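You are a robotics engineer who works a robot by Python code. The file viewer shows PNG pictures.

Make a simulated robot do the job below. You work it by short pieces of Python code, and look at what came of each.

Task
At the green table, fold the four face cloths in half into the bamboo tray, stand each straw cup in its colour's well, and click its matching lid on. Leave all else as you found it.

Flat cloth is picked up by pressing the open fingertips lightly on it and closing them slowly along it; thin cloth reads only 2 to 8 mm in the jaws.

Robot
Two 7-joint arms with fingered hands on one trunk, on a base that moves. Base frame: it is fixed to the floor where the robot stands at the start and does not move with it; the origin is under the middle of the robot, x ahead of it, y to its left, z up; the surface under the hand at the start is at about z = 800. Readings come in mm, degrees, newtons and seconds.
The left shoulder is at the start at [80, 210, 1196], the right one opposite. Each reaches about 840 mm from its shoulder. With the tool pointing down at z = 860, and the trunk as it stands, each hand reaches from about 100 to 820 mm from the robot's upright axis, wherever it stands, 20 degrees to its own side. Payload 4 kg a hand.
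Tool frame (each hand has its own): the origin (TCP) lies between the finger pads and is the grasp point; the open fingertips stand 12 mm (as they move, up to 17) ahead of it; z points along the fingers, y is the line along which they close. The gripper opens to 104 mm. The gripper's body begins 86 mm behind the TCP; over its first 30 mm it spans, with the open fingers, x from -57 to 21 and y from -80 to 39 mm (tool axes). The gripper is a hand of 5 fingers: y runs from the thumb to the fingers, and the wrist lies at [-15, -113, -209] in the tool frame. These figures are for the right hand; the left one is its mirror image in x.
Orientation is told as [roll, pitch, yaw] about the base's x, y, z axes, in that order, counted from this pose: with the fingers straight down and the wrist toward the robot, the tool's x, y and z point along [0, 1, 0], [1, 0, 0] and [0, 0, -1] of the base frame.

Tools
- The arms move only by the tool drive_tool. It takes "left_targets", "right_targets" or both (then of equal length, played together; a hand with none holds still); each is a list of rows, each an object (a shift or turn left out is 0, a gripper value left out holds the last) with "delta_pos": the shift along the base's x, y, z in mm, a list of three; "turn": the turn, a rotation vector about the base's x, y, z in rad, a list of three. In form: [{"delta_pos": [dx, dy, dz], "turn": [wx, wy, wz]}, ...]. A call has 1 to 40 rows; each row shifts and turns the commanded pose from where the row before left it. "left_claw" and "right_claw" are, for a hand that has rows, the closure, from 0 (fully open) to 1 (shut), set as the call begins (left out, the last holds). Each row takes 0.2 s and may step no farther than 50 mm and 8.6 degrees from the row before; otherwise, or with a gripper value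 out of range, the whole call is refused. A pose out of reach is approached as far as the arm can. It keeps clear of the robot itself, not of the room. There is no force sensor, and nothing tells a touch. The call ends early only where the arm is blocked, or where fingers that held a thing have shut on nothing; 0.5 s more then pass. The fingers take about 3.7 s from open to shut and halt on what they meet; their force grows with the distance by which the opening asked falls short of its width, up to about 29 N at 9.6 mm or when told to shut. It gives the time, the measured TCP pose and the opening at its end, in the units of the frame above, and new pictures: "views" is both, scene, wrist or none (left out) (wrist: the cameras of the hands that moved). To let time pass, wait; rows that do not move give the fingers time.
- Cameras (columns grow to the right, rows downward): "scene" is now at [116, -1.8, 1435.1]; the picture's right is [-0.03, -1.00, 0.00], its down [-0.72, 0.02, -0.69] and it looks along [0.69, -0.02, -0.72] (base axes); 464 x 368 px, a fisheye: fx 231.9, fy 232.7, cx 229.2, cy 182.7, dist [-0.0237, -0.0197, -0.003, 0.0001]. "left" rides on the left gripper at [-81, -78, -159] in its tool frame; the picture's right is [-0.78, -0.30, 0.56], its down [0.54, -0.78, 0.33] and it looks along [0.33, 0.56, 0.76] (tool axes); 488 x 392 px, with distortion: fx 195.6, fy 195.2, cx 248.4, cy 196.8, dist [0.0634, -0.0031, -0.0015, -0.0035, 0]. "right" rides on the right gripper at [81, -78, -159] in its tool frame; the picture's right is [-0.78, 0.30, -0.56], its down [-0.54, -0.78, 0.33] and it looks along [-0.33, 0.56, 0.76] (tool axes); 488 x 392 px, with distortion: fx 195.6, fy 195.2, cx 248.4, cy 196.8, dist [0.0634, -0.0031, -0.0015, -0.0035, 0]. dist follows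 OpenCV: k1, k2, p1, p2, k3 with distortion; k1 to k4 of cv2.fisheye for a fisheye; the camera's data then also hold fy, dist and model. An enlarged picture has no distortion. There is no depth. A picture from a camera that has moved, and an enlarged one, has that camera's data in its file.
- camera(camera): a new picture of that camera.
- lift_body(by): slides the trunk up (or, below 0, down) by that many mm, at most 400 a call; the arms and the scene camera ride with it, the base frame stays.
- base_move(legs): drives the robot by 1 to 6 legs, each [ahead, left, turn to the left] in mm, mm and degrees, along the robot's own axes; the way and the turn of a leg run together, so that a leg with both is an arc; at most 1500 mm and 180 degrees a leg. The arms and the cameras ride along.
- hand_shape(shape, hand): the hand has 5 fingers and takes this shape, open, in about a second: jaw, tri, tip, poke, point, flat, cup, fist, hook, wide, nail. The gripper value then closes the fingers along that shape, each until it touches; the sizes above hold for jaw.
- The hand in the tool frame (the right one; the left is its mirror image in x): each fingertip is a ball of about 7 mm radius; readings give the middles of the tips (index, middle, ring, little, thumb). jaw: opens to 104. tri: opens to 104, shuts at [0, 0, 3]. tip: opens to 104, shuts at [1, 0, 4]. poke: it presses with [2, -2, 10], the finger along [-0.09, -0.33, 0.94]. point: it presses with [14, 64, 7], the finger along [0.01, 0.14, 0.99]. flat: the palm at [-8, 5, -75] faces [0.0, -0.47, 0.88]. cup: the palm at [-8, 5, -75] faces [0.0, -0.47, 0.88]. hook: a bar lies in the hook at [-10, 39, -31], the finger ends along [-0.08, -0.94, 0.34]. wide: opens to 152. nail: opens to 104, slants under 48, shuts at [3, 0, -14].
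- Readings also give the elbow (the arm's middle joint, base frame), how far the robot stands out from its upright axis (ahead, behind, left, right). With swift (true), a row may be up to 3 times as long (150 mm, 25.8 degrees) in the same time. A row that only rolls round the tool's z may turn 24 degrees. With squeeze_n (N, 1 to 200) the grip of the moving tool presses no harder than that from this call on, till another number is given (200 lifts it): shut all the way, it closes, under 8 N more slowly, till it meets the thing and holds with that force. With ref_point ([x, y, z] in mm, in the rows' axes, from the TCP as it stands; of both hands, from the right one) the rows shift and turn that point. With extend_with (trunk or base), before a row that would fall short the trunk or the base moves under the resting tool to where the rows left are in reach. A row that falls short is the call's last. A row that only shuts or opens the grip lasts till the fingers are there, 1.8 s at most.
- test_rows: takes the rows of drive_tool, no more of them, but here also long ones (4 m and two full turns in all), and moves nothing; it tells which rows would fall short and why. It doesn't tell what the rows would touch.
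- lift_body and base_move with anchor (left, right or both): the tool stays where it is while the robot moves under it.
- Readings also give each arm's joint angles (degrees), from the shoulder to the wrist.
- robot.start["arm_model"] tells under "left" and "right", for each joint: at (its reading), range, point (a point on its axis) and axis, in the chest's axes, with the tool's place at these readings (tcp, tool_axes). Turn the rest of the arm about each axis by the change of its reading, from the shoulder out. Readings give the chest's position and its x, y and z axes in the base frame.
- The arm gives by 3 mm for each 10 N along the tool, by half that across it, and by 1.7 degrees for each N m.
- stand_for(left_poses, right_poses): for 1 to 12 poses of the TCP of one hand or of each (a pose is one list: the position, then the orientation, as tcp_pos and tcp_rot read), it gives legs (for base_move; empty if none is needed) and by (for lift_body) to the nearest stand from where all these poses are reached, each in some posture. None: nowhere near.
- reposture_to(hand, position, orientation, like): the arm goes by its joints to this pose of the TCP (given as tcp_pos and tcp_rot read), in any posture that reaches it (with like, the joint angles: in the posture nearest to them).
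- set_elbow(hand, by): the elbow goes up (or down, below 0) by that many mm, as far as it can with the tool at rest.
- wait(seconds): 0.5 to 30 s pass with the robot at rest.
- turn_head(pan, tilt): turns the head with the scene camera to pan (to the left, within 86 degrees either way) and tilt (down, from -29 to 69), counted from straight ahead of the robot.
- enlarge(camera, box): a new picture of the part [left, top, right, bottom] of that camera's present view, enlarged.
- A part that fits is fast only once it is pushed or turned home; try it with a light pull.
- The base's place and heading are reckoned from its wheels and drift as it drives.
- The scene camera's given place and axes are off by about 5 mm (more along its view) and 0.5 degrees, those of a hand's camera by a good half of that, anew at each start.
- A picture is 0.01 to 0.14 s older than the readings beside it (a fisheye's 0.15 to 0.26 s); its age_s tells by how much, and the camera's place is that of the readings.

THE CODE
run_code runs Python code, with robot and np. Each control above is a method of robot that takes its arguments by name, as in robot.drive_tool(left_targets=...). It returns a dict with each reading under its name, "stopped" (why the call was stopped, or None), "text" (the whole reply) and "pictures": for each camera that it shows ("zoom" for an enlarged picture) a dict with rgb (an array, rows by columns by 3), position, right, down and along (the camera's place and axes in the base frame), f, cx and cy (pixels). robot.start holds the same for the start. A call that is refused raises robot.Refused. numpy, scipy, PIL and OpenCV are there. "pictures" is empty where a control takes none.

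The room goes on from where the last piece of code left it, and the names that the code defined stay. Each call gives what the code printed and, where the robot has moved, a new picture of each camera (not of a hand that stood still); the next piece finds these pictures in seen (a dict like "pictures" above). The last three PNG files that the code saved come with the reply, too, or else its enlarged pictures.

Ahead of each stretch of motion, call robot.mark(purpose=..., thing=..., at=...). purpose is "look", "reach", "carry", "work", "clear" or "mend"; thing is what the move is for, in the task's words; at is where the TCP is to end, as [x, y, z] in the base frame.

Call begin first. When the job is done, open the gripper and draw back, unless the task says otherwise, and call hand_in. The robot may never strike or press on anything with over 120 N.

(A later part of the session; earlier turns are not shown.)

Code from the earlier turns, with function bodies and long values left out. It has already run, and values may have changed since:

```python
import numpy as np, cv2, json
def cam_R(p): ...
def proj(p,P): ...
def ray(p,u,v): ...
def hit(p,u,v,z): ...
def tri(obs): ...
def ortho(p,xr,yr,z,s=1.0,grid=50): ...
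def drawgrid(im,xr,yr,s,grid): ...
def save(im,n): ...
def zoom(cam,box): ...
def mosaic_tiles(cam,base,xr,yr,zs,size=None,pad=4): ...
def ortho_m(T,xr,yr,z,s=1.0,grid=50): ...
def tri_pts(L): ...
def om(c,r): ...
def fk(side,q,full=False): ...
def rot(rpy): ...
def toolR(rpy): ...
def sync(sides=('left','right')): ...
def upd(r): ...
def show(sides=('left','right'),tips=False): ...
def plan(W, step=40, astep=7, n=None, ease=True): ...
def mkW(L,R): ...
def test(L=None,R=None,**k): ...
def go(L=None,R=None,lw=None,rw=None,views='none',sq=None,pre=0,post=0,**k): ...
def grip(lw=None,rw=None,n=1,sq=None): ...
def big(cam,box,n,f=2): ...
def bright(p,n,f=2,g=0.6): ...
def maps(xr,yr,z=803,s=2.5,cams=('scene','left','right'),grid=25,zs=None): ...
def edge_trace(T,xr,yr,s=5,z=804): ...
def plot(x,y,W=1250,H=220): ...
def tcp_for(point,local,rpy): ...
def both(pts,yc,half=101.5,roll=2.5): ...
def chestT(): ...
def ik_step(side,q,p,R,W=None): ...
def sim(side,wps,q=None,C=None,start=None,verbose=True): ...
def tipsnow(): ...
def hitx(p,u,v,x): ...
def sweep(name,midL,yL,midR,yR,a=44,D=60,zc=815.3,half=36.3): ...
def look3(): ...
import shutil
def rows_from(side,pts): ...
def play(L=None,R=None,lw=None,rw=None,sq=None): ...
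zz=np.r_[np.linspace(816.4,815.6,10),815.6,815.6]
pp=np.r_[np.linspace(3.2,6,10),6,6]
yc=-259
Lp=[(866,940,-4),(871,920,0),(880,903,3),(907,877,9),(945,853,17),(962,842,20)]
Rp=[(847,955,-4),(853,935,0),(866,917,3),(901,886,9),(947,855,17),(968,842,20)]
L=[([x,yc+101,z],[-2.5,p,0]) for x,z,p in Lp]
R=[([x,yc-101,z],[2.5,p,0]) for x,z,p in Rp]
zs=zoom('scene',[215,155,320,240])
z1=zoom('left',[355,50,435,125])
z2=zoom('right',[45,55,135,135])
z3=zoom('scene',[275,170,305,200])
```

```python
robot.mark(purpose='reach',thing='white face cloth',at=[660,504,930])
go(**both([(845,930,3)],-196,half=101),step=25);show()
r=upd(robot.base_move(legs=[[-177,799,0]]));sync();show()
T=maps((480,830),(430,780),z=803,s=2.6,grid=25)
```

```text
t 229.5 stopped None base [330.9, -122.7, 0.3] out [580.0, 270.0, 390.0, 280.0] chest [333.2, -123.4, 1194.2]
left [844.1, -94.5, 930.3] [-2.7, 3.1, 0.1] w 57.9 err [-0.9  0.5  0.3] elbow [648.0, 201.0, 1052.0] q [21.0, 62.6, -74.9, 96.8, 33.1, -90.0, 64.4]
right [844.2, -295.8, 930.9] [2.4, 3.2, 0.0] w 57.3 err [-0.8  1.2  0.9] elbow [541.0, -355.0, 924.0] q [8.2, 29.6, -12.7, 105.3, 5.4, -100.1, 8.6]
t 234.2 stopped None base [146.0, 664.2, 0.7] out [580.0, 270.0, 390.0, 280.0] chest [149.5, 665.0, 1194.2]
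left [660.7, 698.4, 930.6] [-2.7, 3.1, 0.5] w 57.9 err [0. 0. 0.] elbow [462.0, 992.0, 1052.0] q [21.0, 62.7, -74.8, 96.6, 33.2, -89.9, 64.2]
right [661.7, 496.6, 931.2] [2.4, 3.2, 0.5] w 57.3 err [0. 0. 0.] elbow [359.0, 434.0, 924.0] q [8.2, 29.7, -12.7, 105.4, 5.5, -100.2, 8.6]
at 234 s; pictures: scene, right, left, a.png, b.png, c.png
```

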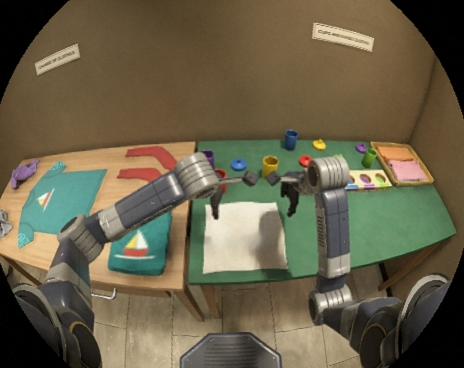

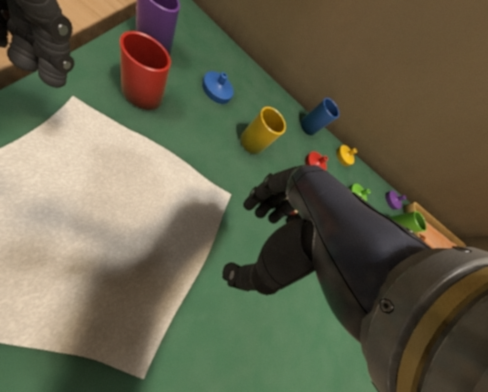

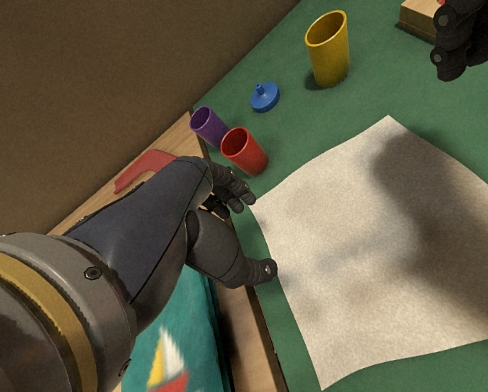

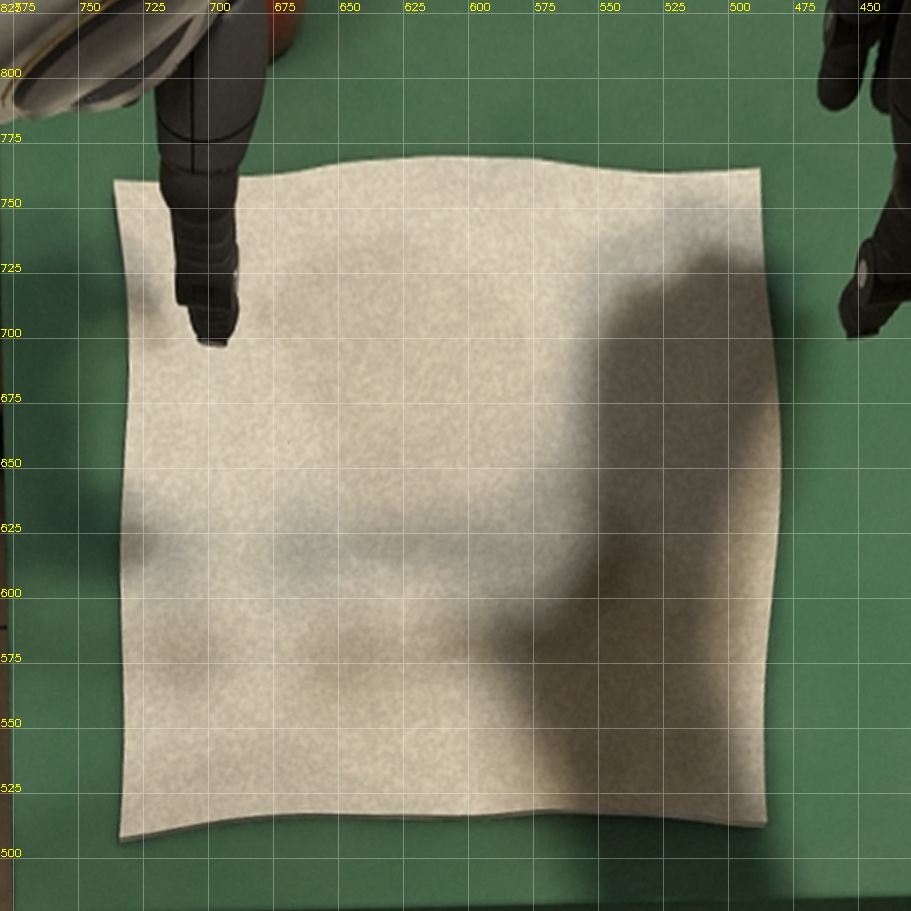

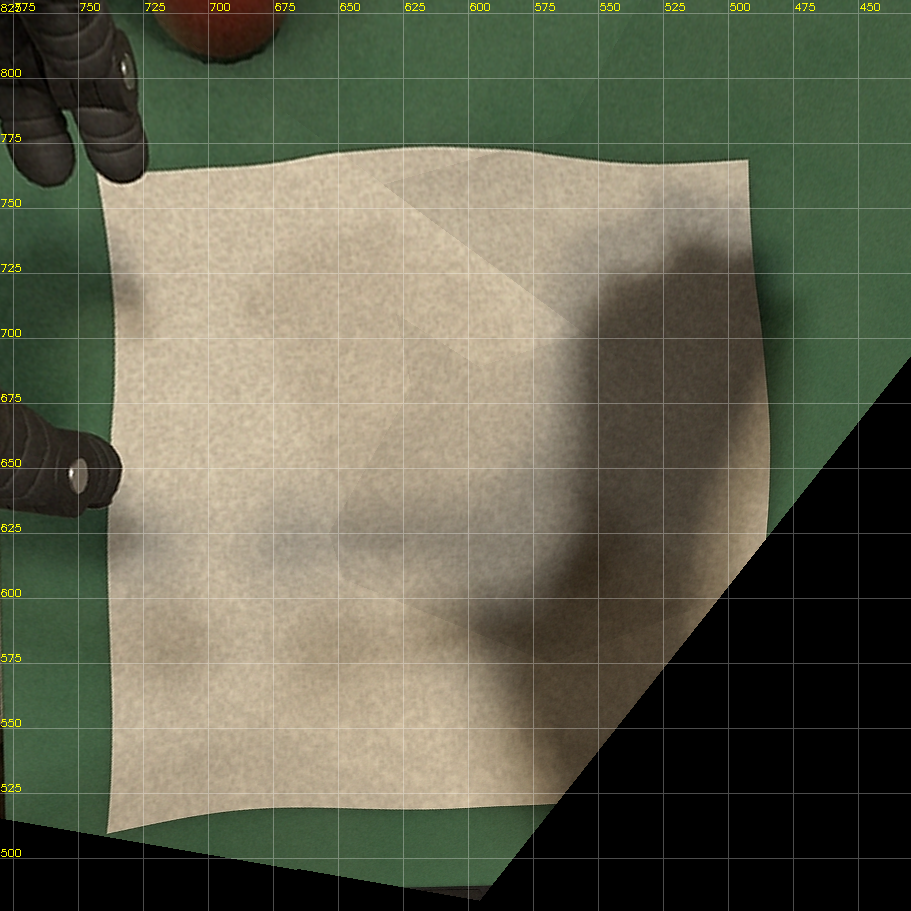

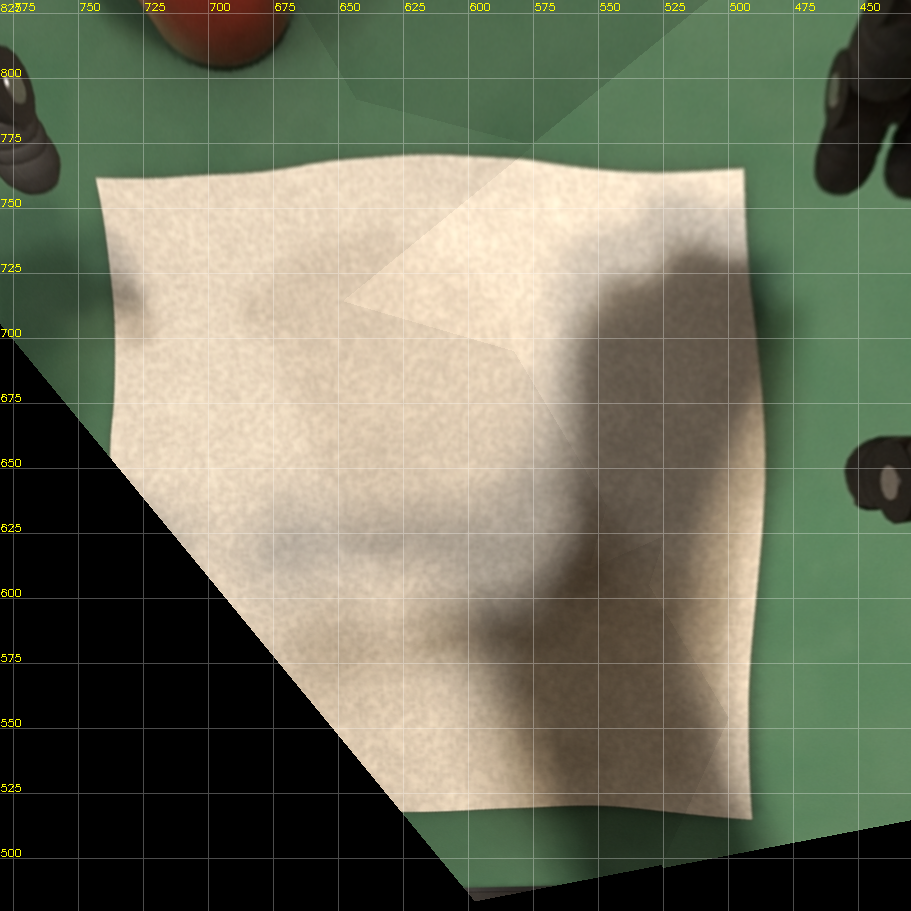

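```python
xl,xr=638+40-36,641+40-36;yl,yr=712,510
robot.mark(purpose='reach',thing='white face cloth',at=[xr,yr,816.5])
go(L=[([xl,yl,840],[-2.5,3,0]),([xl-1,yl,816.4],None)],R=[([xr,yr,840],[2.5,3,0]),([xr-1,yr,816.6],None)],step=20);show()
robot.mark(purpose='work',thing='white face cloth',at=[xr-28,yr,816.5])
go(L=[([xl-28,yl,816.4],None)],R=[([xr-28,yr,816.6],None)],step=8);show(tips=True)
zl=zoom('left',[200,110,440,330]);zr=zoom('right',[50,110,290,330])
T=maps((480,830),(430,780),z=803,s=2.6,grid=25,cams=('scene',));shutil.copy('a.png','c.png');bright(zl,'a',2,0.8);bright(zr,'b',2,1.0)
```

```text
t 236.6 stopped None base [146.0, 664.3, 0.7] out [570.0, 270.0, 410.0, 280.0] chest [148.7, 664.9, 1193.6]
left [640.9, 711.6, 816.8] [-2.7, 3.1, 0.0] w 57.9 err [-0.1 -0.4  0.4] elbow [410.0, 1007.0, 997.0] q [29.3, 49.2, -88.1, 94.2, 19.9, -76.4, 65.4]
right [644.3, 510.2, 816.5] [2.4, 2.8, 0.0] w 57.9 err [ 0.3  0.2 -0.1] elbow [273.0, 445.0, 896.0] q [7.7, 12.3, -14.5, 100.9, 0.4, -78.5, 9.1]
t 238.1 stopped None base [146.1, 664.3, 0.7] out [540.0, 270.0, 410.0, 280.0] chest [149.0, 665.0, 1194.1]
left [614.3, 711.7, 816.6] [-2.7, 3.0, 0.0] w 59.7 err [ 0.3 -0.3  0.2] elbow [398.0, 1013.0, 991.0] q [32.1, 47.4, -91.7, 99.4, 17.4, -78.8, 67.8]
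   tips [[-6.5, 36.8, 4.5], [11.3, 37.2, 4.4], [27.6, 36.9, 0.6], [41.9, 38.4, -11.4], [0.3, -36.7, 3.1]]
right [618.0, 509.7, 816.8] [2.4, 2.6, 0.1] w 57.9 err [ 1.  -0.3  0.2] elbow [247.0, 449.0, 894.0] q [8.1, 7.2, -14.5, 106.3, -0.6, -78.7, 8.3]
   tips [[6.5, 36.0, 3.4], [-11.8, 36.6, 3.4], [-27.1, 36.5, 0.9], [-41.0, 38.6, -10.9], [0.3, -37.1, 2.8]]
at 238 s; pictures: scene, right, left, c.png, a.png, b.png
```

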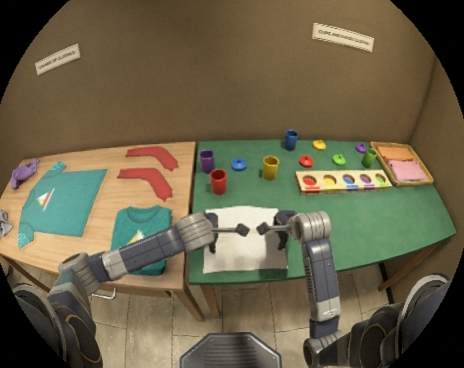

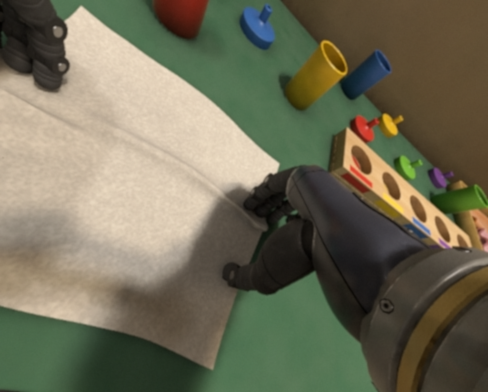

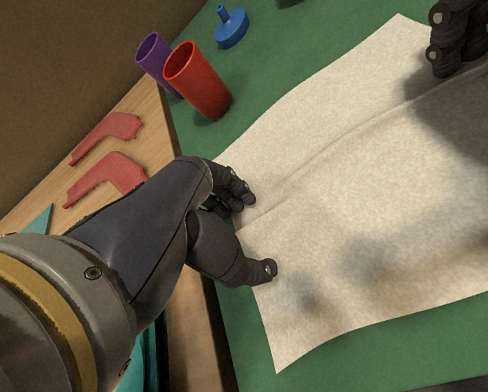

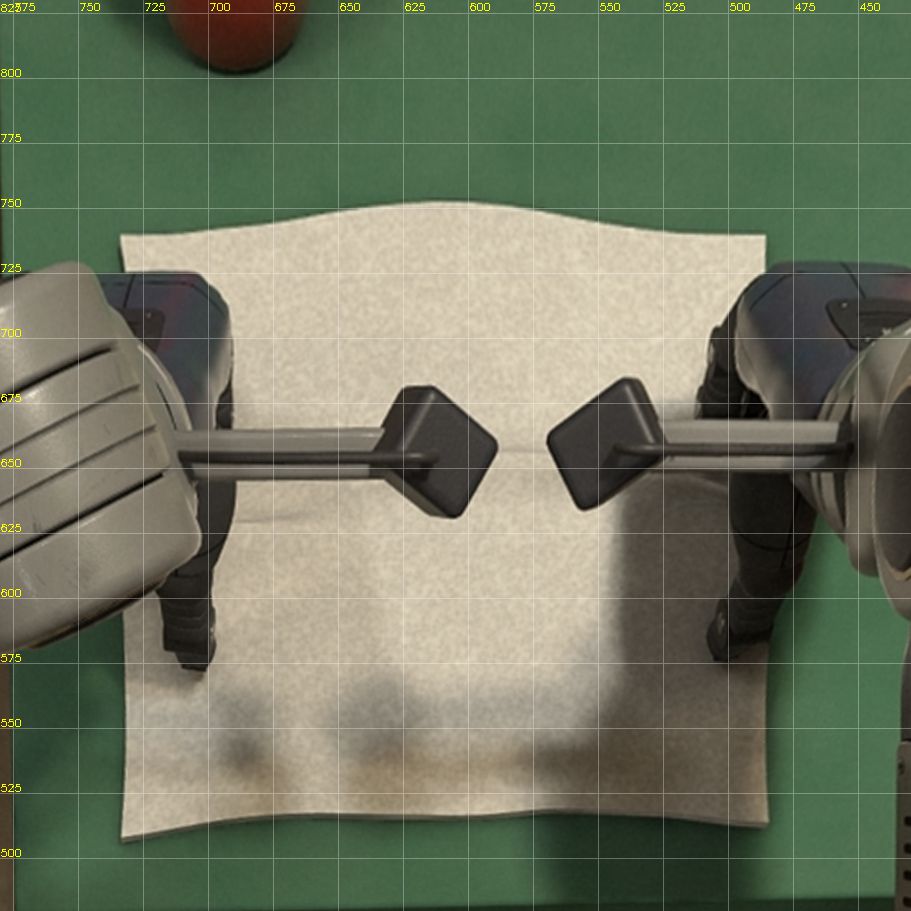

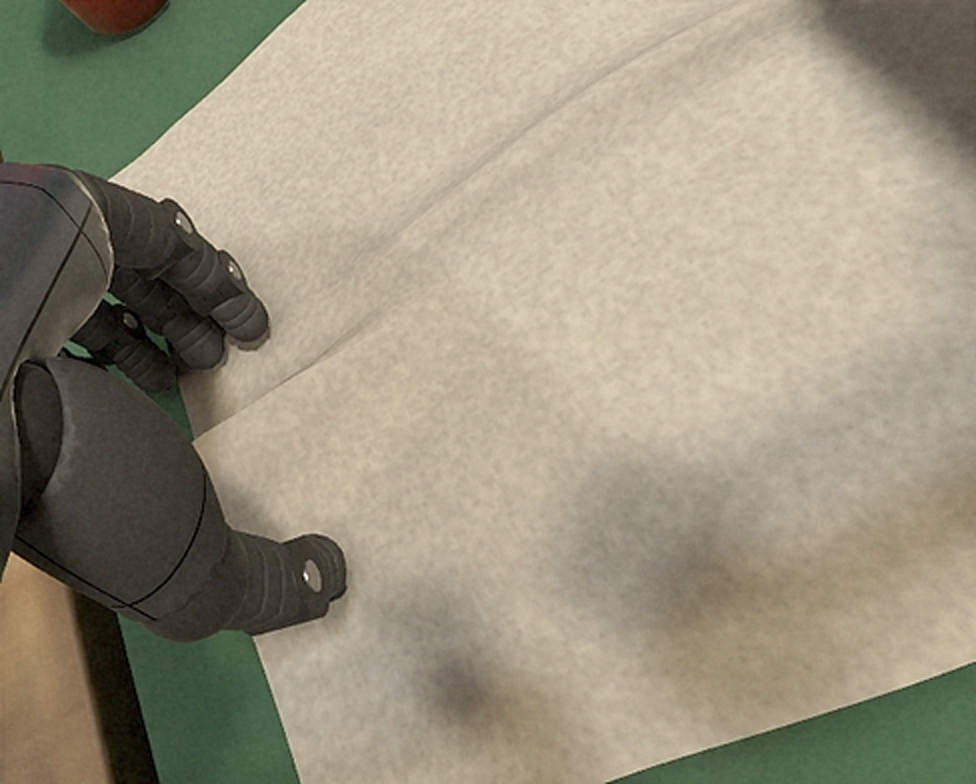

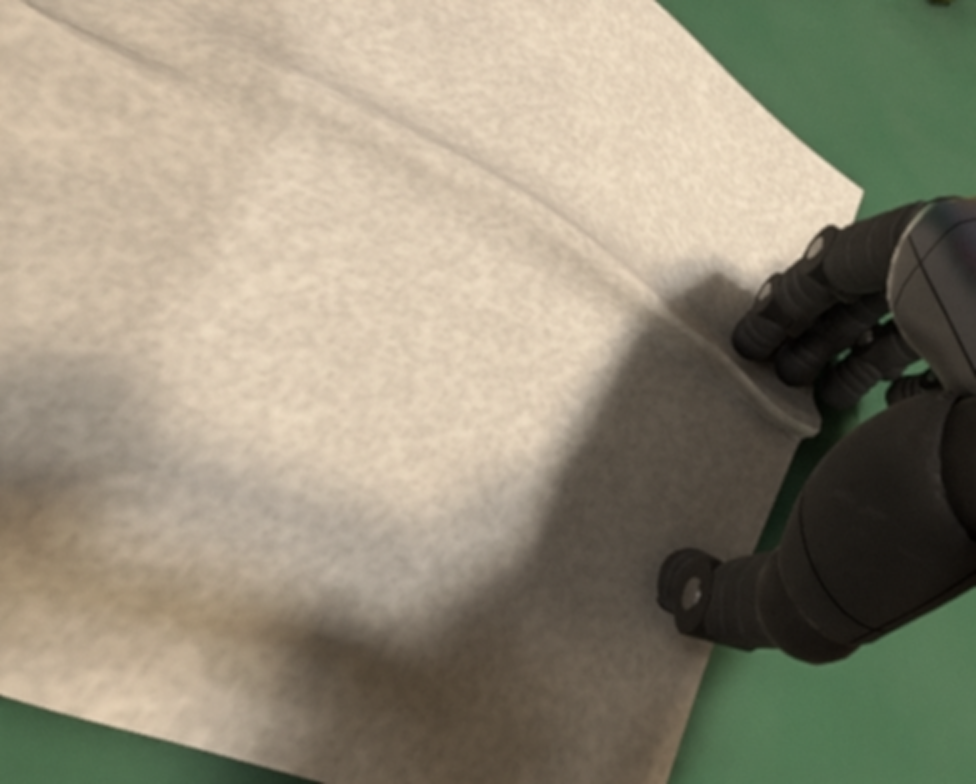

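```python
robot.mark(purpose='work',thing='white face cloth',at=[611,510,815.7])
dl=np.array([1,2,2,2,1,-1,-3,-5,-7,-8,-8,-8]);dr=np.array([1,2,3,3,2,1,-1,-3,-5,-6,-6,-6])
play(L=[([614+a,yl,z-0.1],[-2.5,p,0]) for a,z,p in zip(dl,zz,pp)],R=[([617+a,yr,z+0.1],[2.5,p,0]) for a,z,p in zip(dr,zz,pp)],lw=4,rw=4);show(tips=True)
zl=zoom('left',[200,150,360,300]);zr=zoom('right',[130,150,290,300])
T=maps((480,830),(430,780),z=803,s=2.6,grid=25,cams=('scene',));shutil.copy('a.png','c.png');bright(zl,'a',2,1.0);bright(zr,'b',2,0.8)
```

```text
STOPPED stopped in row 12 (right hand): the held thing left the tool; the commanded pose is now the measured one
t 241.4 stopped stopped in row 12 (right hand): the held thing left the tool; the commanded pose is now the measured one base [146.0, 664.3, 0.7] out [520.0, 270.0, 410.0, 280.0] chest [148.5, 664.7, 1194.1]
left [605.0, 712.4, 815.6] [-2.6, 5.8, -0.2] w 4.5 err [0. 0. 0.] elbow [398.0, 1012.0, 991.0] q [32.0, 47.3, -90.8, 99.6, 20.2, -80.4, 66.5]
   tips [[-10.2, 8.0, 4.2], [10.9, 15.2, 2.1], [28.3, 6.5, -0.4], [42.1, 8.6, -12.1], [1.1, -4.0, 1.7]]
right [611.6, 509.7, 816.6] [2.5, 5.7, 0.2] w 6.9 err [0. 0. 0.] elbow [255.0, 448.0, 895.0] q [7.9, 8.8, -14.4, 105.7, 0.3, -82.8, 8.4]
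   tips [[6.2, 7.7, 3.3], [-11.0, 12.5, 4.1], [-27.1, 8.5, 0.1], [-42.0, 11.2, -12.2], [0.3, -7.0, 2.0]]
at 242 s; pictures: scene, right, left, c.png, a.png, b.png
```

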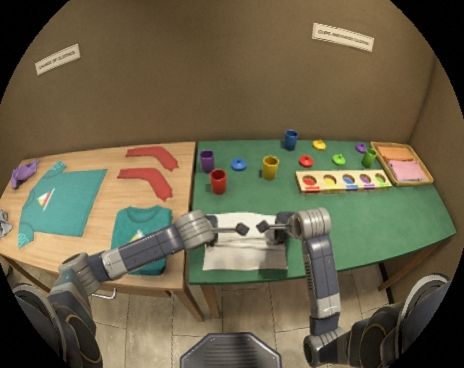

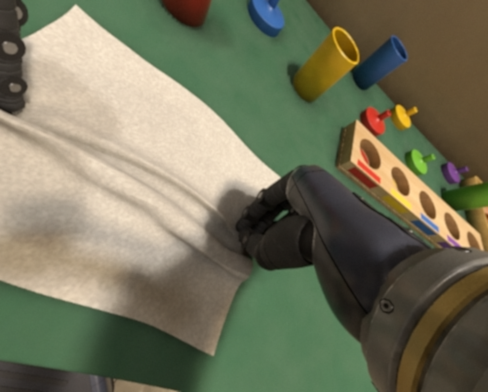

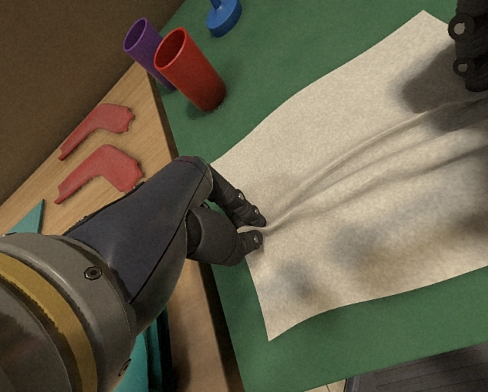

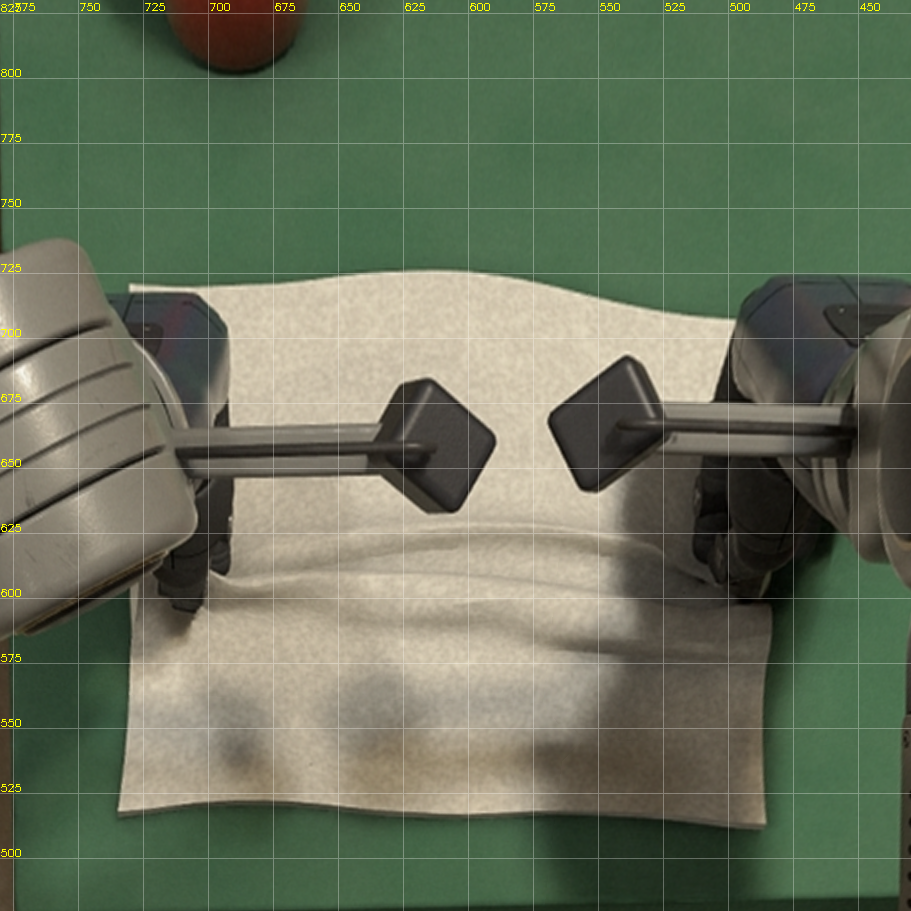

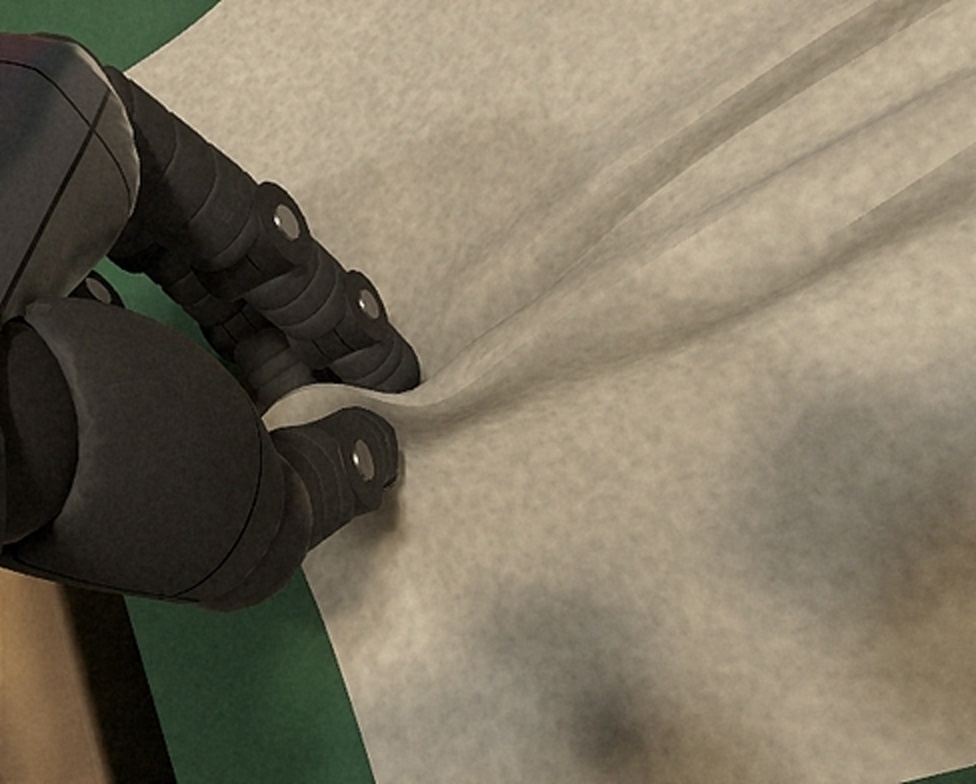

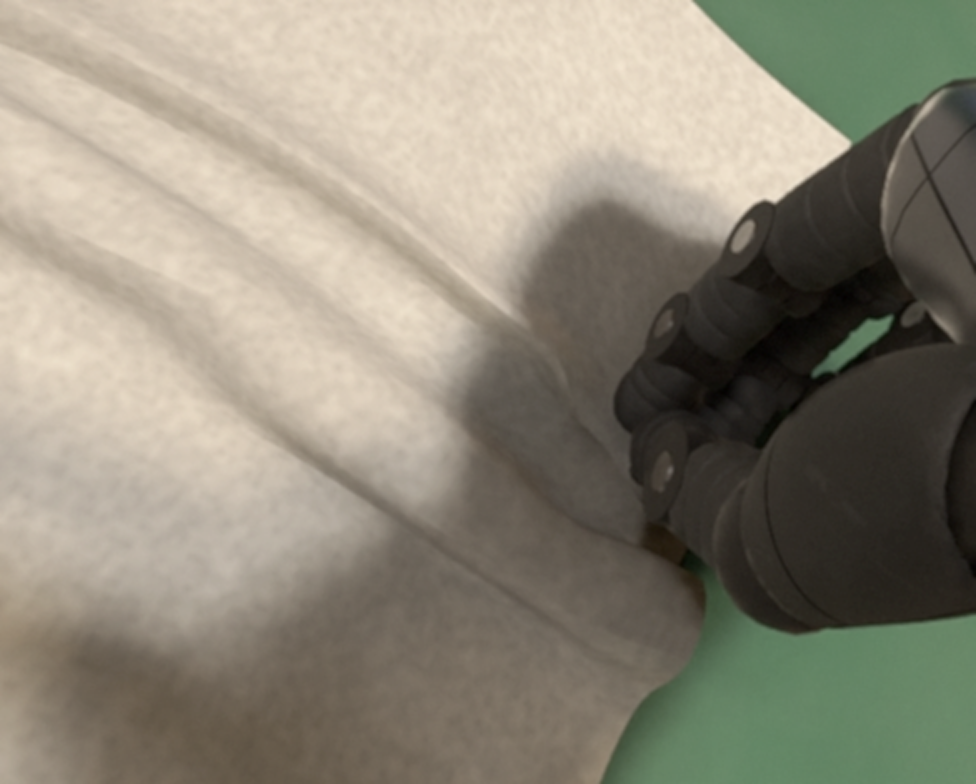

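```python
robot.mark(purpose='mend',thing='white face cloth',at=[661,510,816])
go(R=[([661,510,815.9],[2.5,6,0])],step=10);show(('right',),tips=True)
zr=zoom('right',[50,110,290,330])
T=maps((480,830),(430,780),z=803,s=2.6,grid=25,cams=('scene','right'));bright(zr,'c',2,1.0)
```

```text
t 243.9 stopped None base [146.0, 664.3, 0.7] out [570.0, 270.0, 410.0, 280.0] chest [148.4, 664.9, 1194.1]
right [660.3, 510.3, 814.9] [2.5, 6.1, 0.2] w 0.0 err [-0.7  0.3 -1. ] elbow [301.0, 443.0, 903.0] q [7.0, 17.8, -13.9, 95.1, 2.1, -81.3, 9.2]
   tips [[5.2, 5.4, 3.6], [-10.5, 9.7, 2.9], [-26.6, 3.4, 0.1], [-43.3, 5.0, -12.2], [0.0, -7.4, 3.2]]
at 244 s; pictures: scene, right, a.png, b.png, c.png
```

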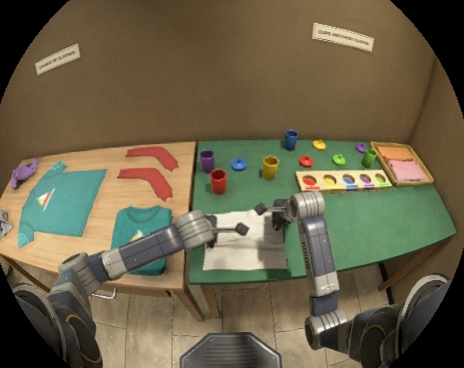

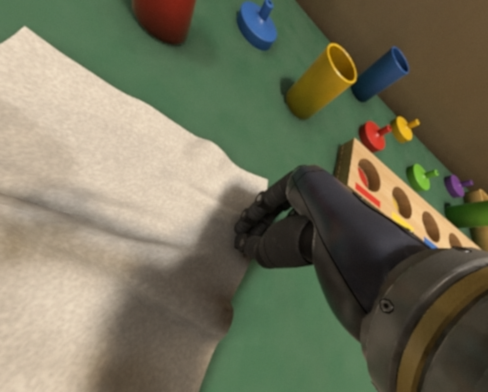

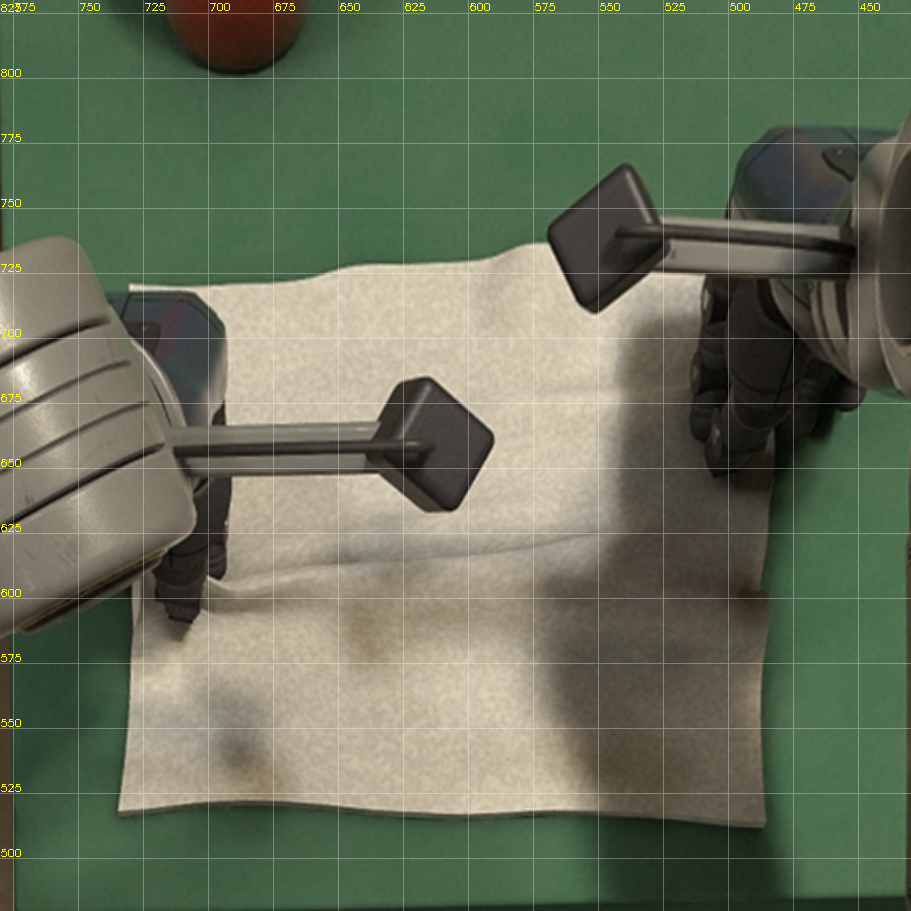

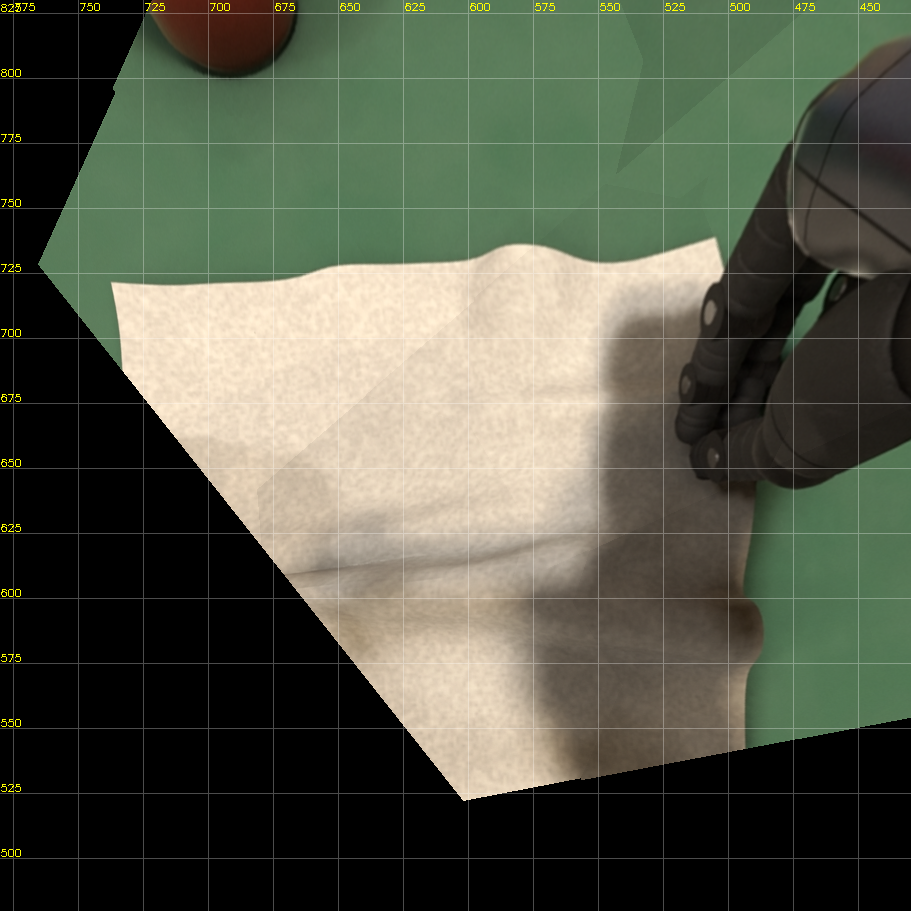

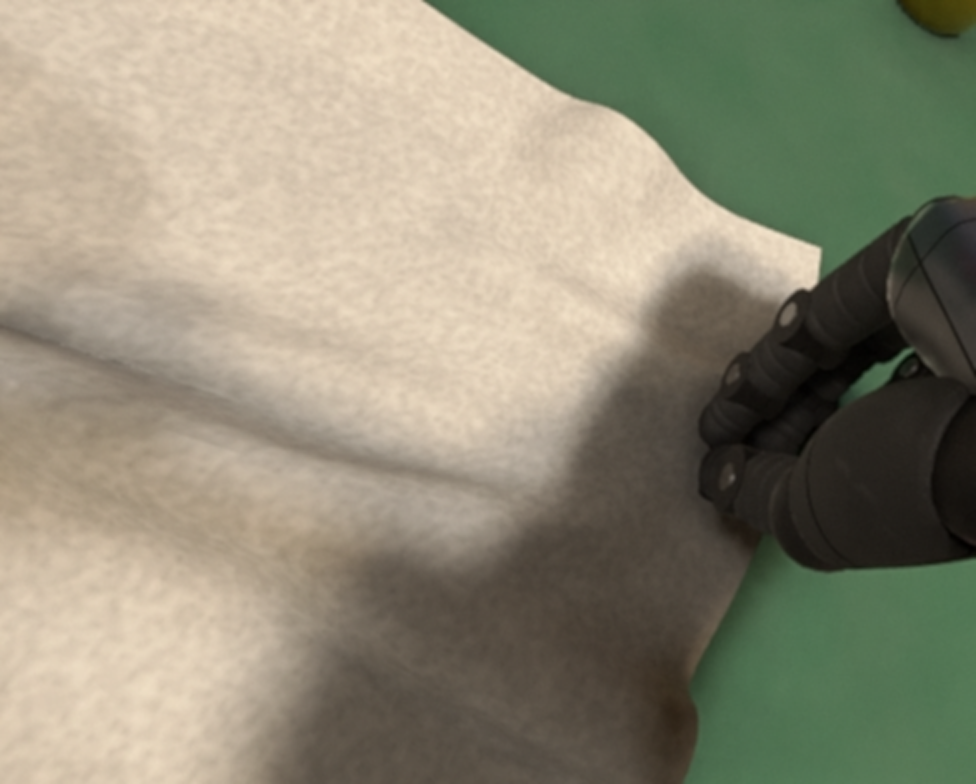

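```python
robot.mark(purpose='mend',thing='white face cloth',at=[640,510,816.6])
go(R=[([675,510,815.9],[2.5,6,0])],n=3)
go(R=[([675,510,826],[2.5,5,0]),([642,510,827],[2.5,3,0])],rw=58,n=8,post=2)
go(R=[([640,510,816.6],[2.5,3,0])],n=3);show(('right',),tips=True)
T=maps((480,830),(430,780),z=803,s=2.6,grid=25,cams=('scene','right'));
zr=zoom('right',[50,110,290,330]);bright(zr,'c',2,1.0)
```

```text
t 248.3 stopped None base [146.0, 664.3, 0.7] out [560.0, 270.0, 410.0, 280.0] chest [148.5, 664.9, 1194.1]
right [639.6, 510.0, 816.3] [2.4, 3.0, 0.1] w 58.8 err [-0.4  0.  -0.3] elbow [270.0, 446.0, 896.0] q [7.4, 11.6, -14.0, 101.6, 0.3, -78.8, 8.7]
   tips [[6.2, 35.8, 4.1], [-10.4, 36.2, 3.1], [-27.7, 35.6, 0.1], [-43.2, 38.1, -11.3], [0.2, -37.5, 3.3]]
at 248 s; pictures: scene, right, a.png, b.png, c.png
```

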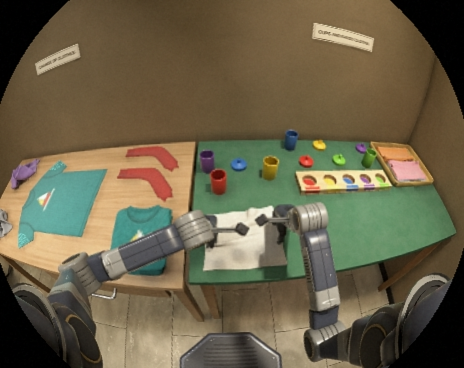

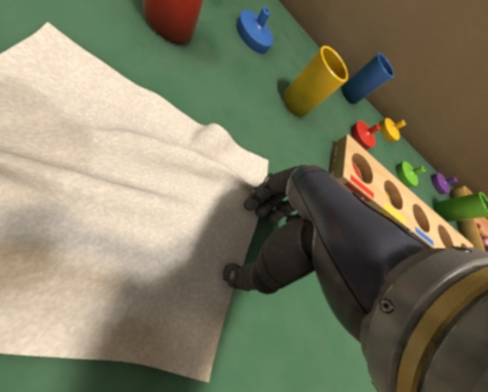

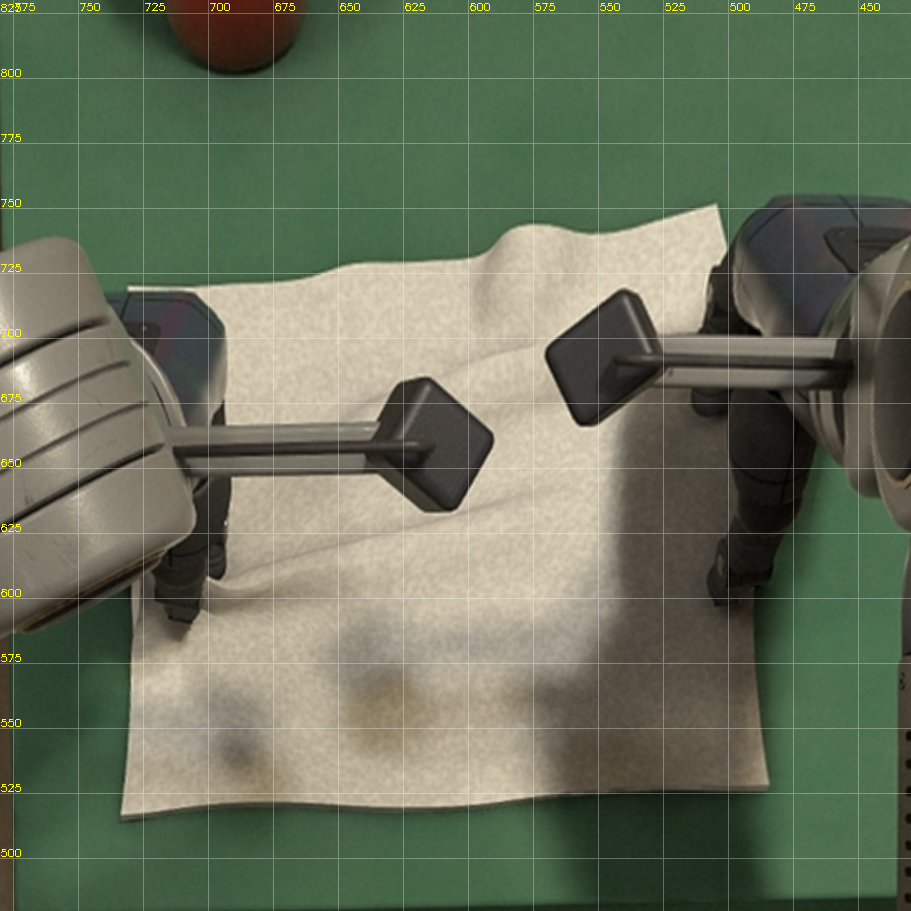

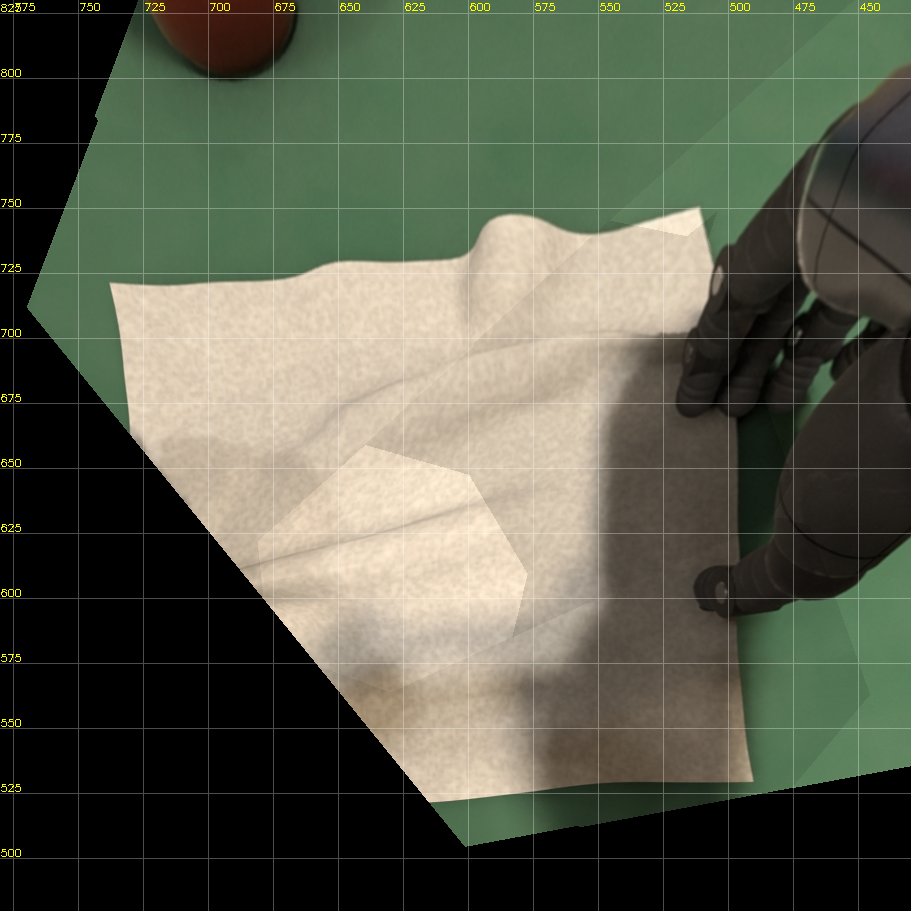

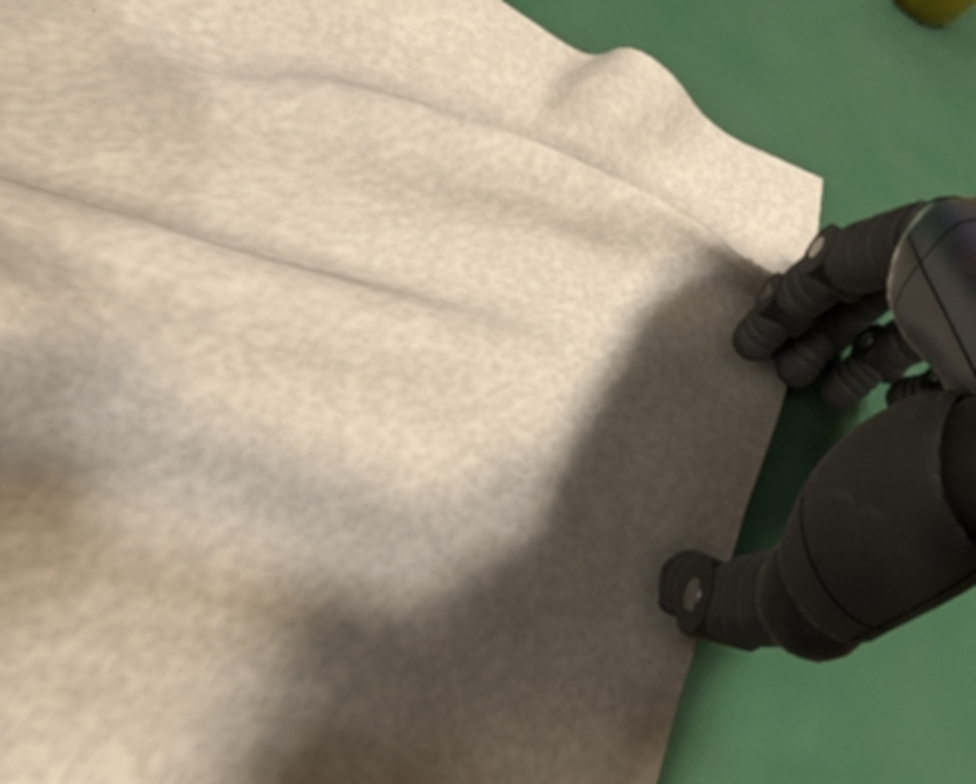

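```python
robot.mark(purpose='mend',thing='white face cloth',at=[610,510,816.6])
go(R=[([642,511,824],None),([650,512,824],None),([651,512,816.7],None)],n=5)
go(R=[([611,510,816.7],None)],step=8);show(('right',),tips=True)
T=maps((480,830),(430,780),z=803,s=2.6,grid=25,cams=('scene','right'));
zr=zoom('right',[130,130,290,300]);bright(zr,'c',2,0.7)
```

```text
t 251.7 stopped None base [146.0, 664.3, 0.7] out [530.0, 270.0, 410.0, 280.0] chest [148.5, 664.9, 1194.1]
right [610.9, 509.6, 816.3] [2.4, 3.0, 0.1] w 46.5 err [-0.1 -0.4 -0.4] elbow [242.0, 449.9, 894.0] q [7.5, 6.2, -13.8, 107.3, -0.7, -79.3, 8.0]
   tips [[5.9, 29.5, 4.4], [-11.1, 32.9, 4.0], [-27.9, 26.2, 0.0], [-43.9, 27.9, -12.3], [0.6, -28.4, 2.4]]
at 252 s; pictures: scene, right, a.png, b.png, c.png
```

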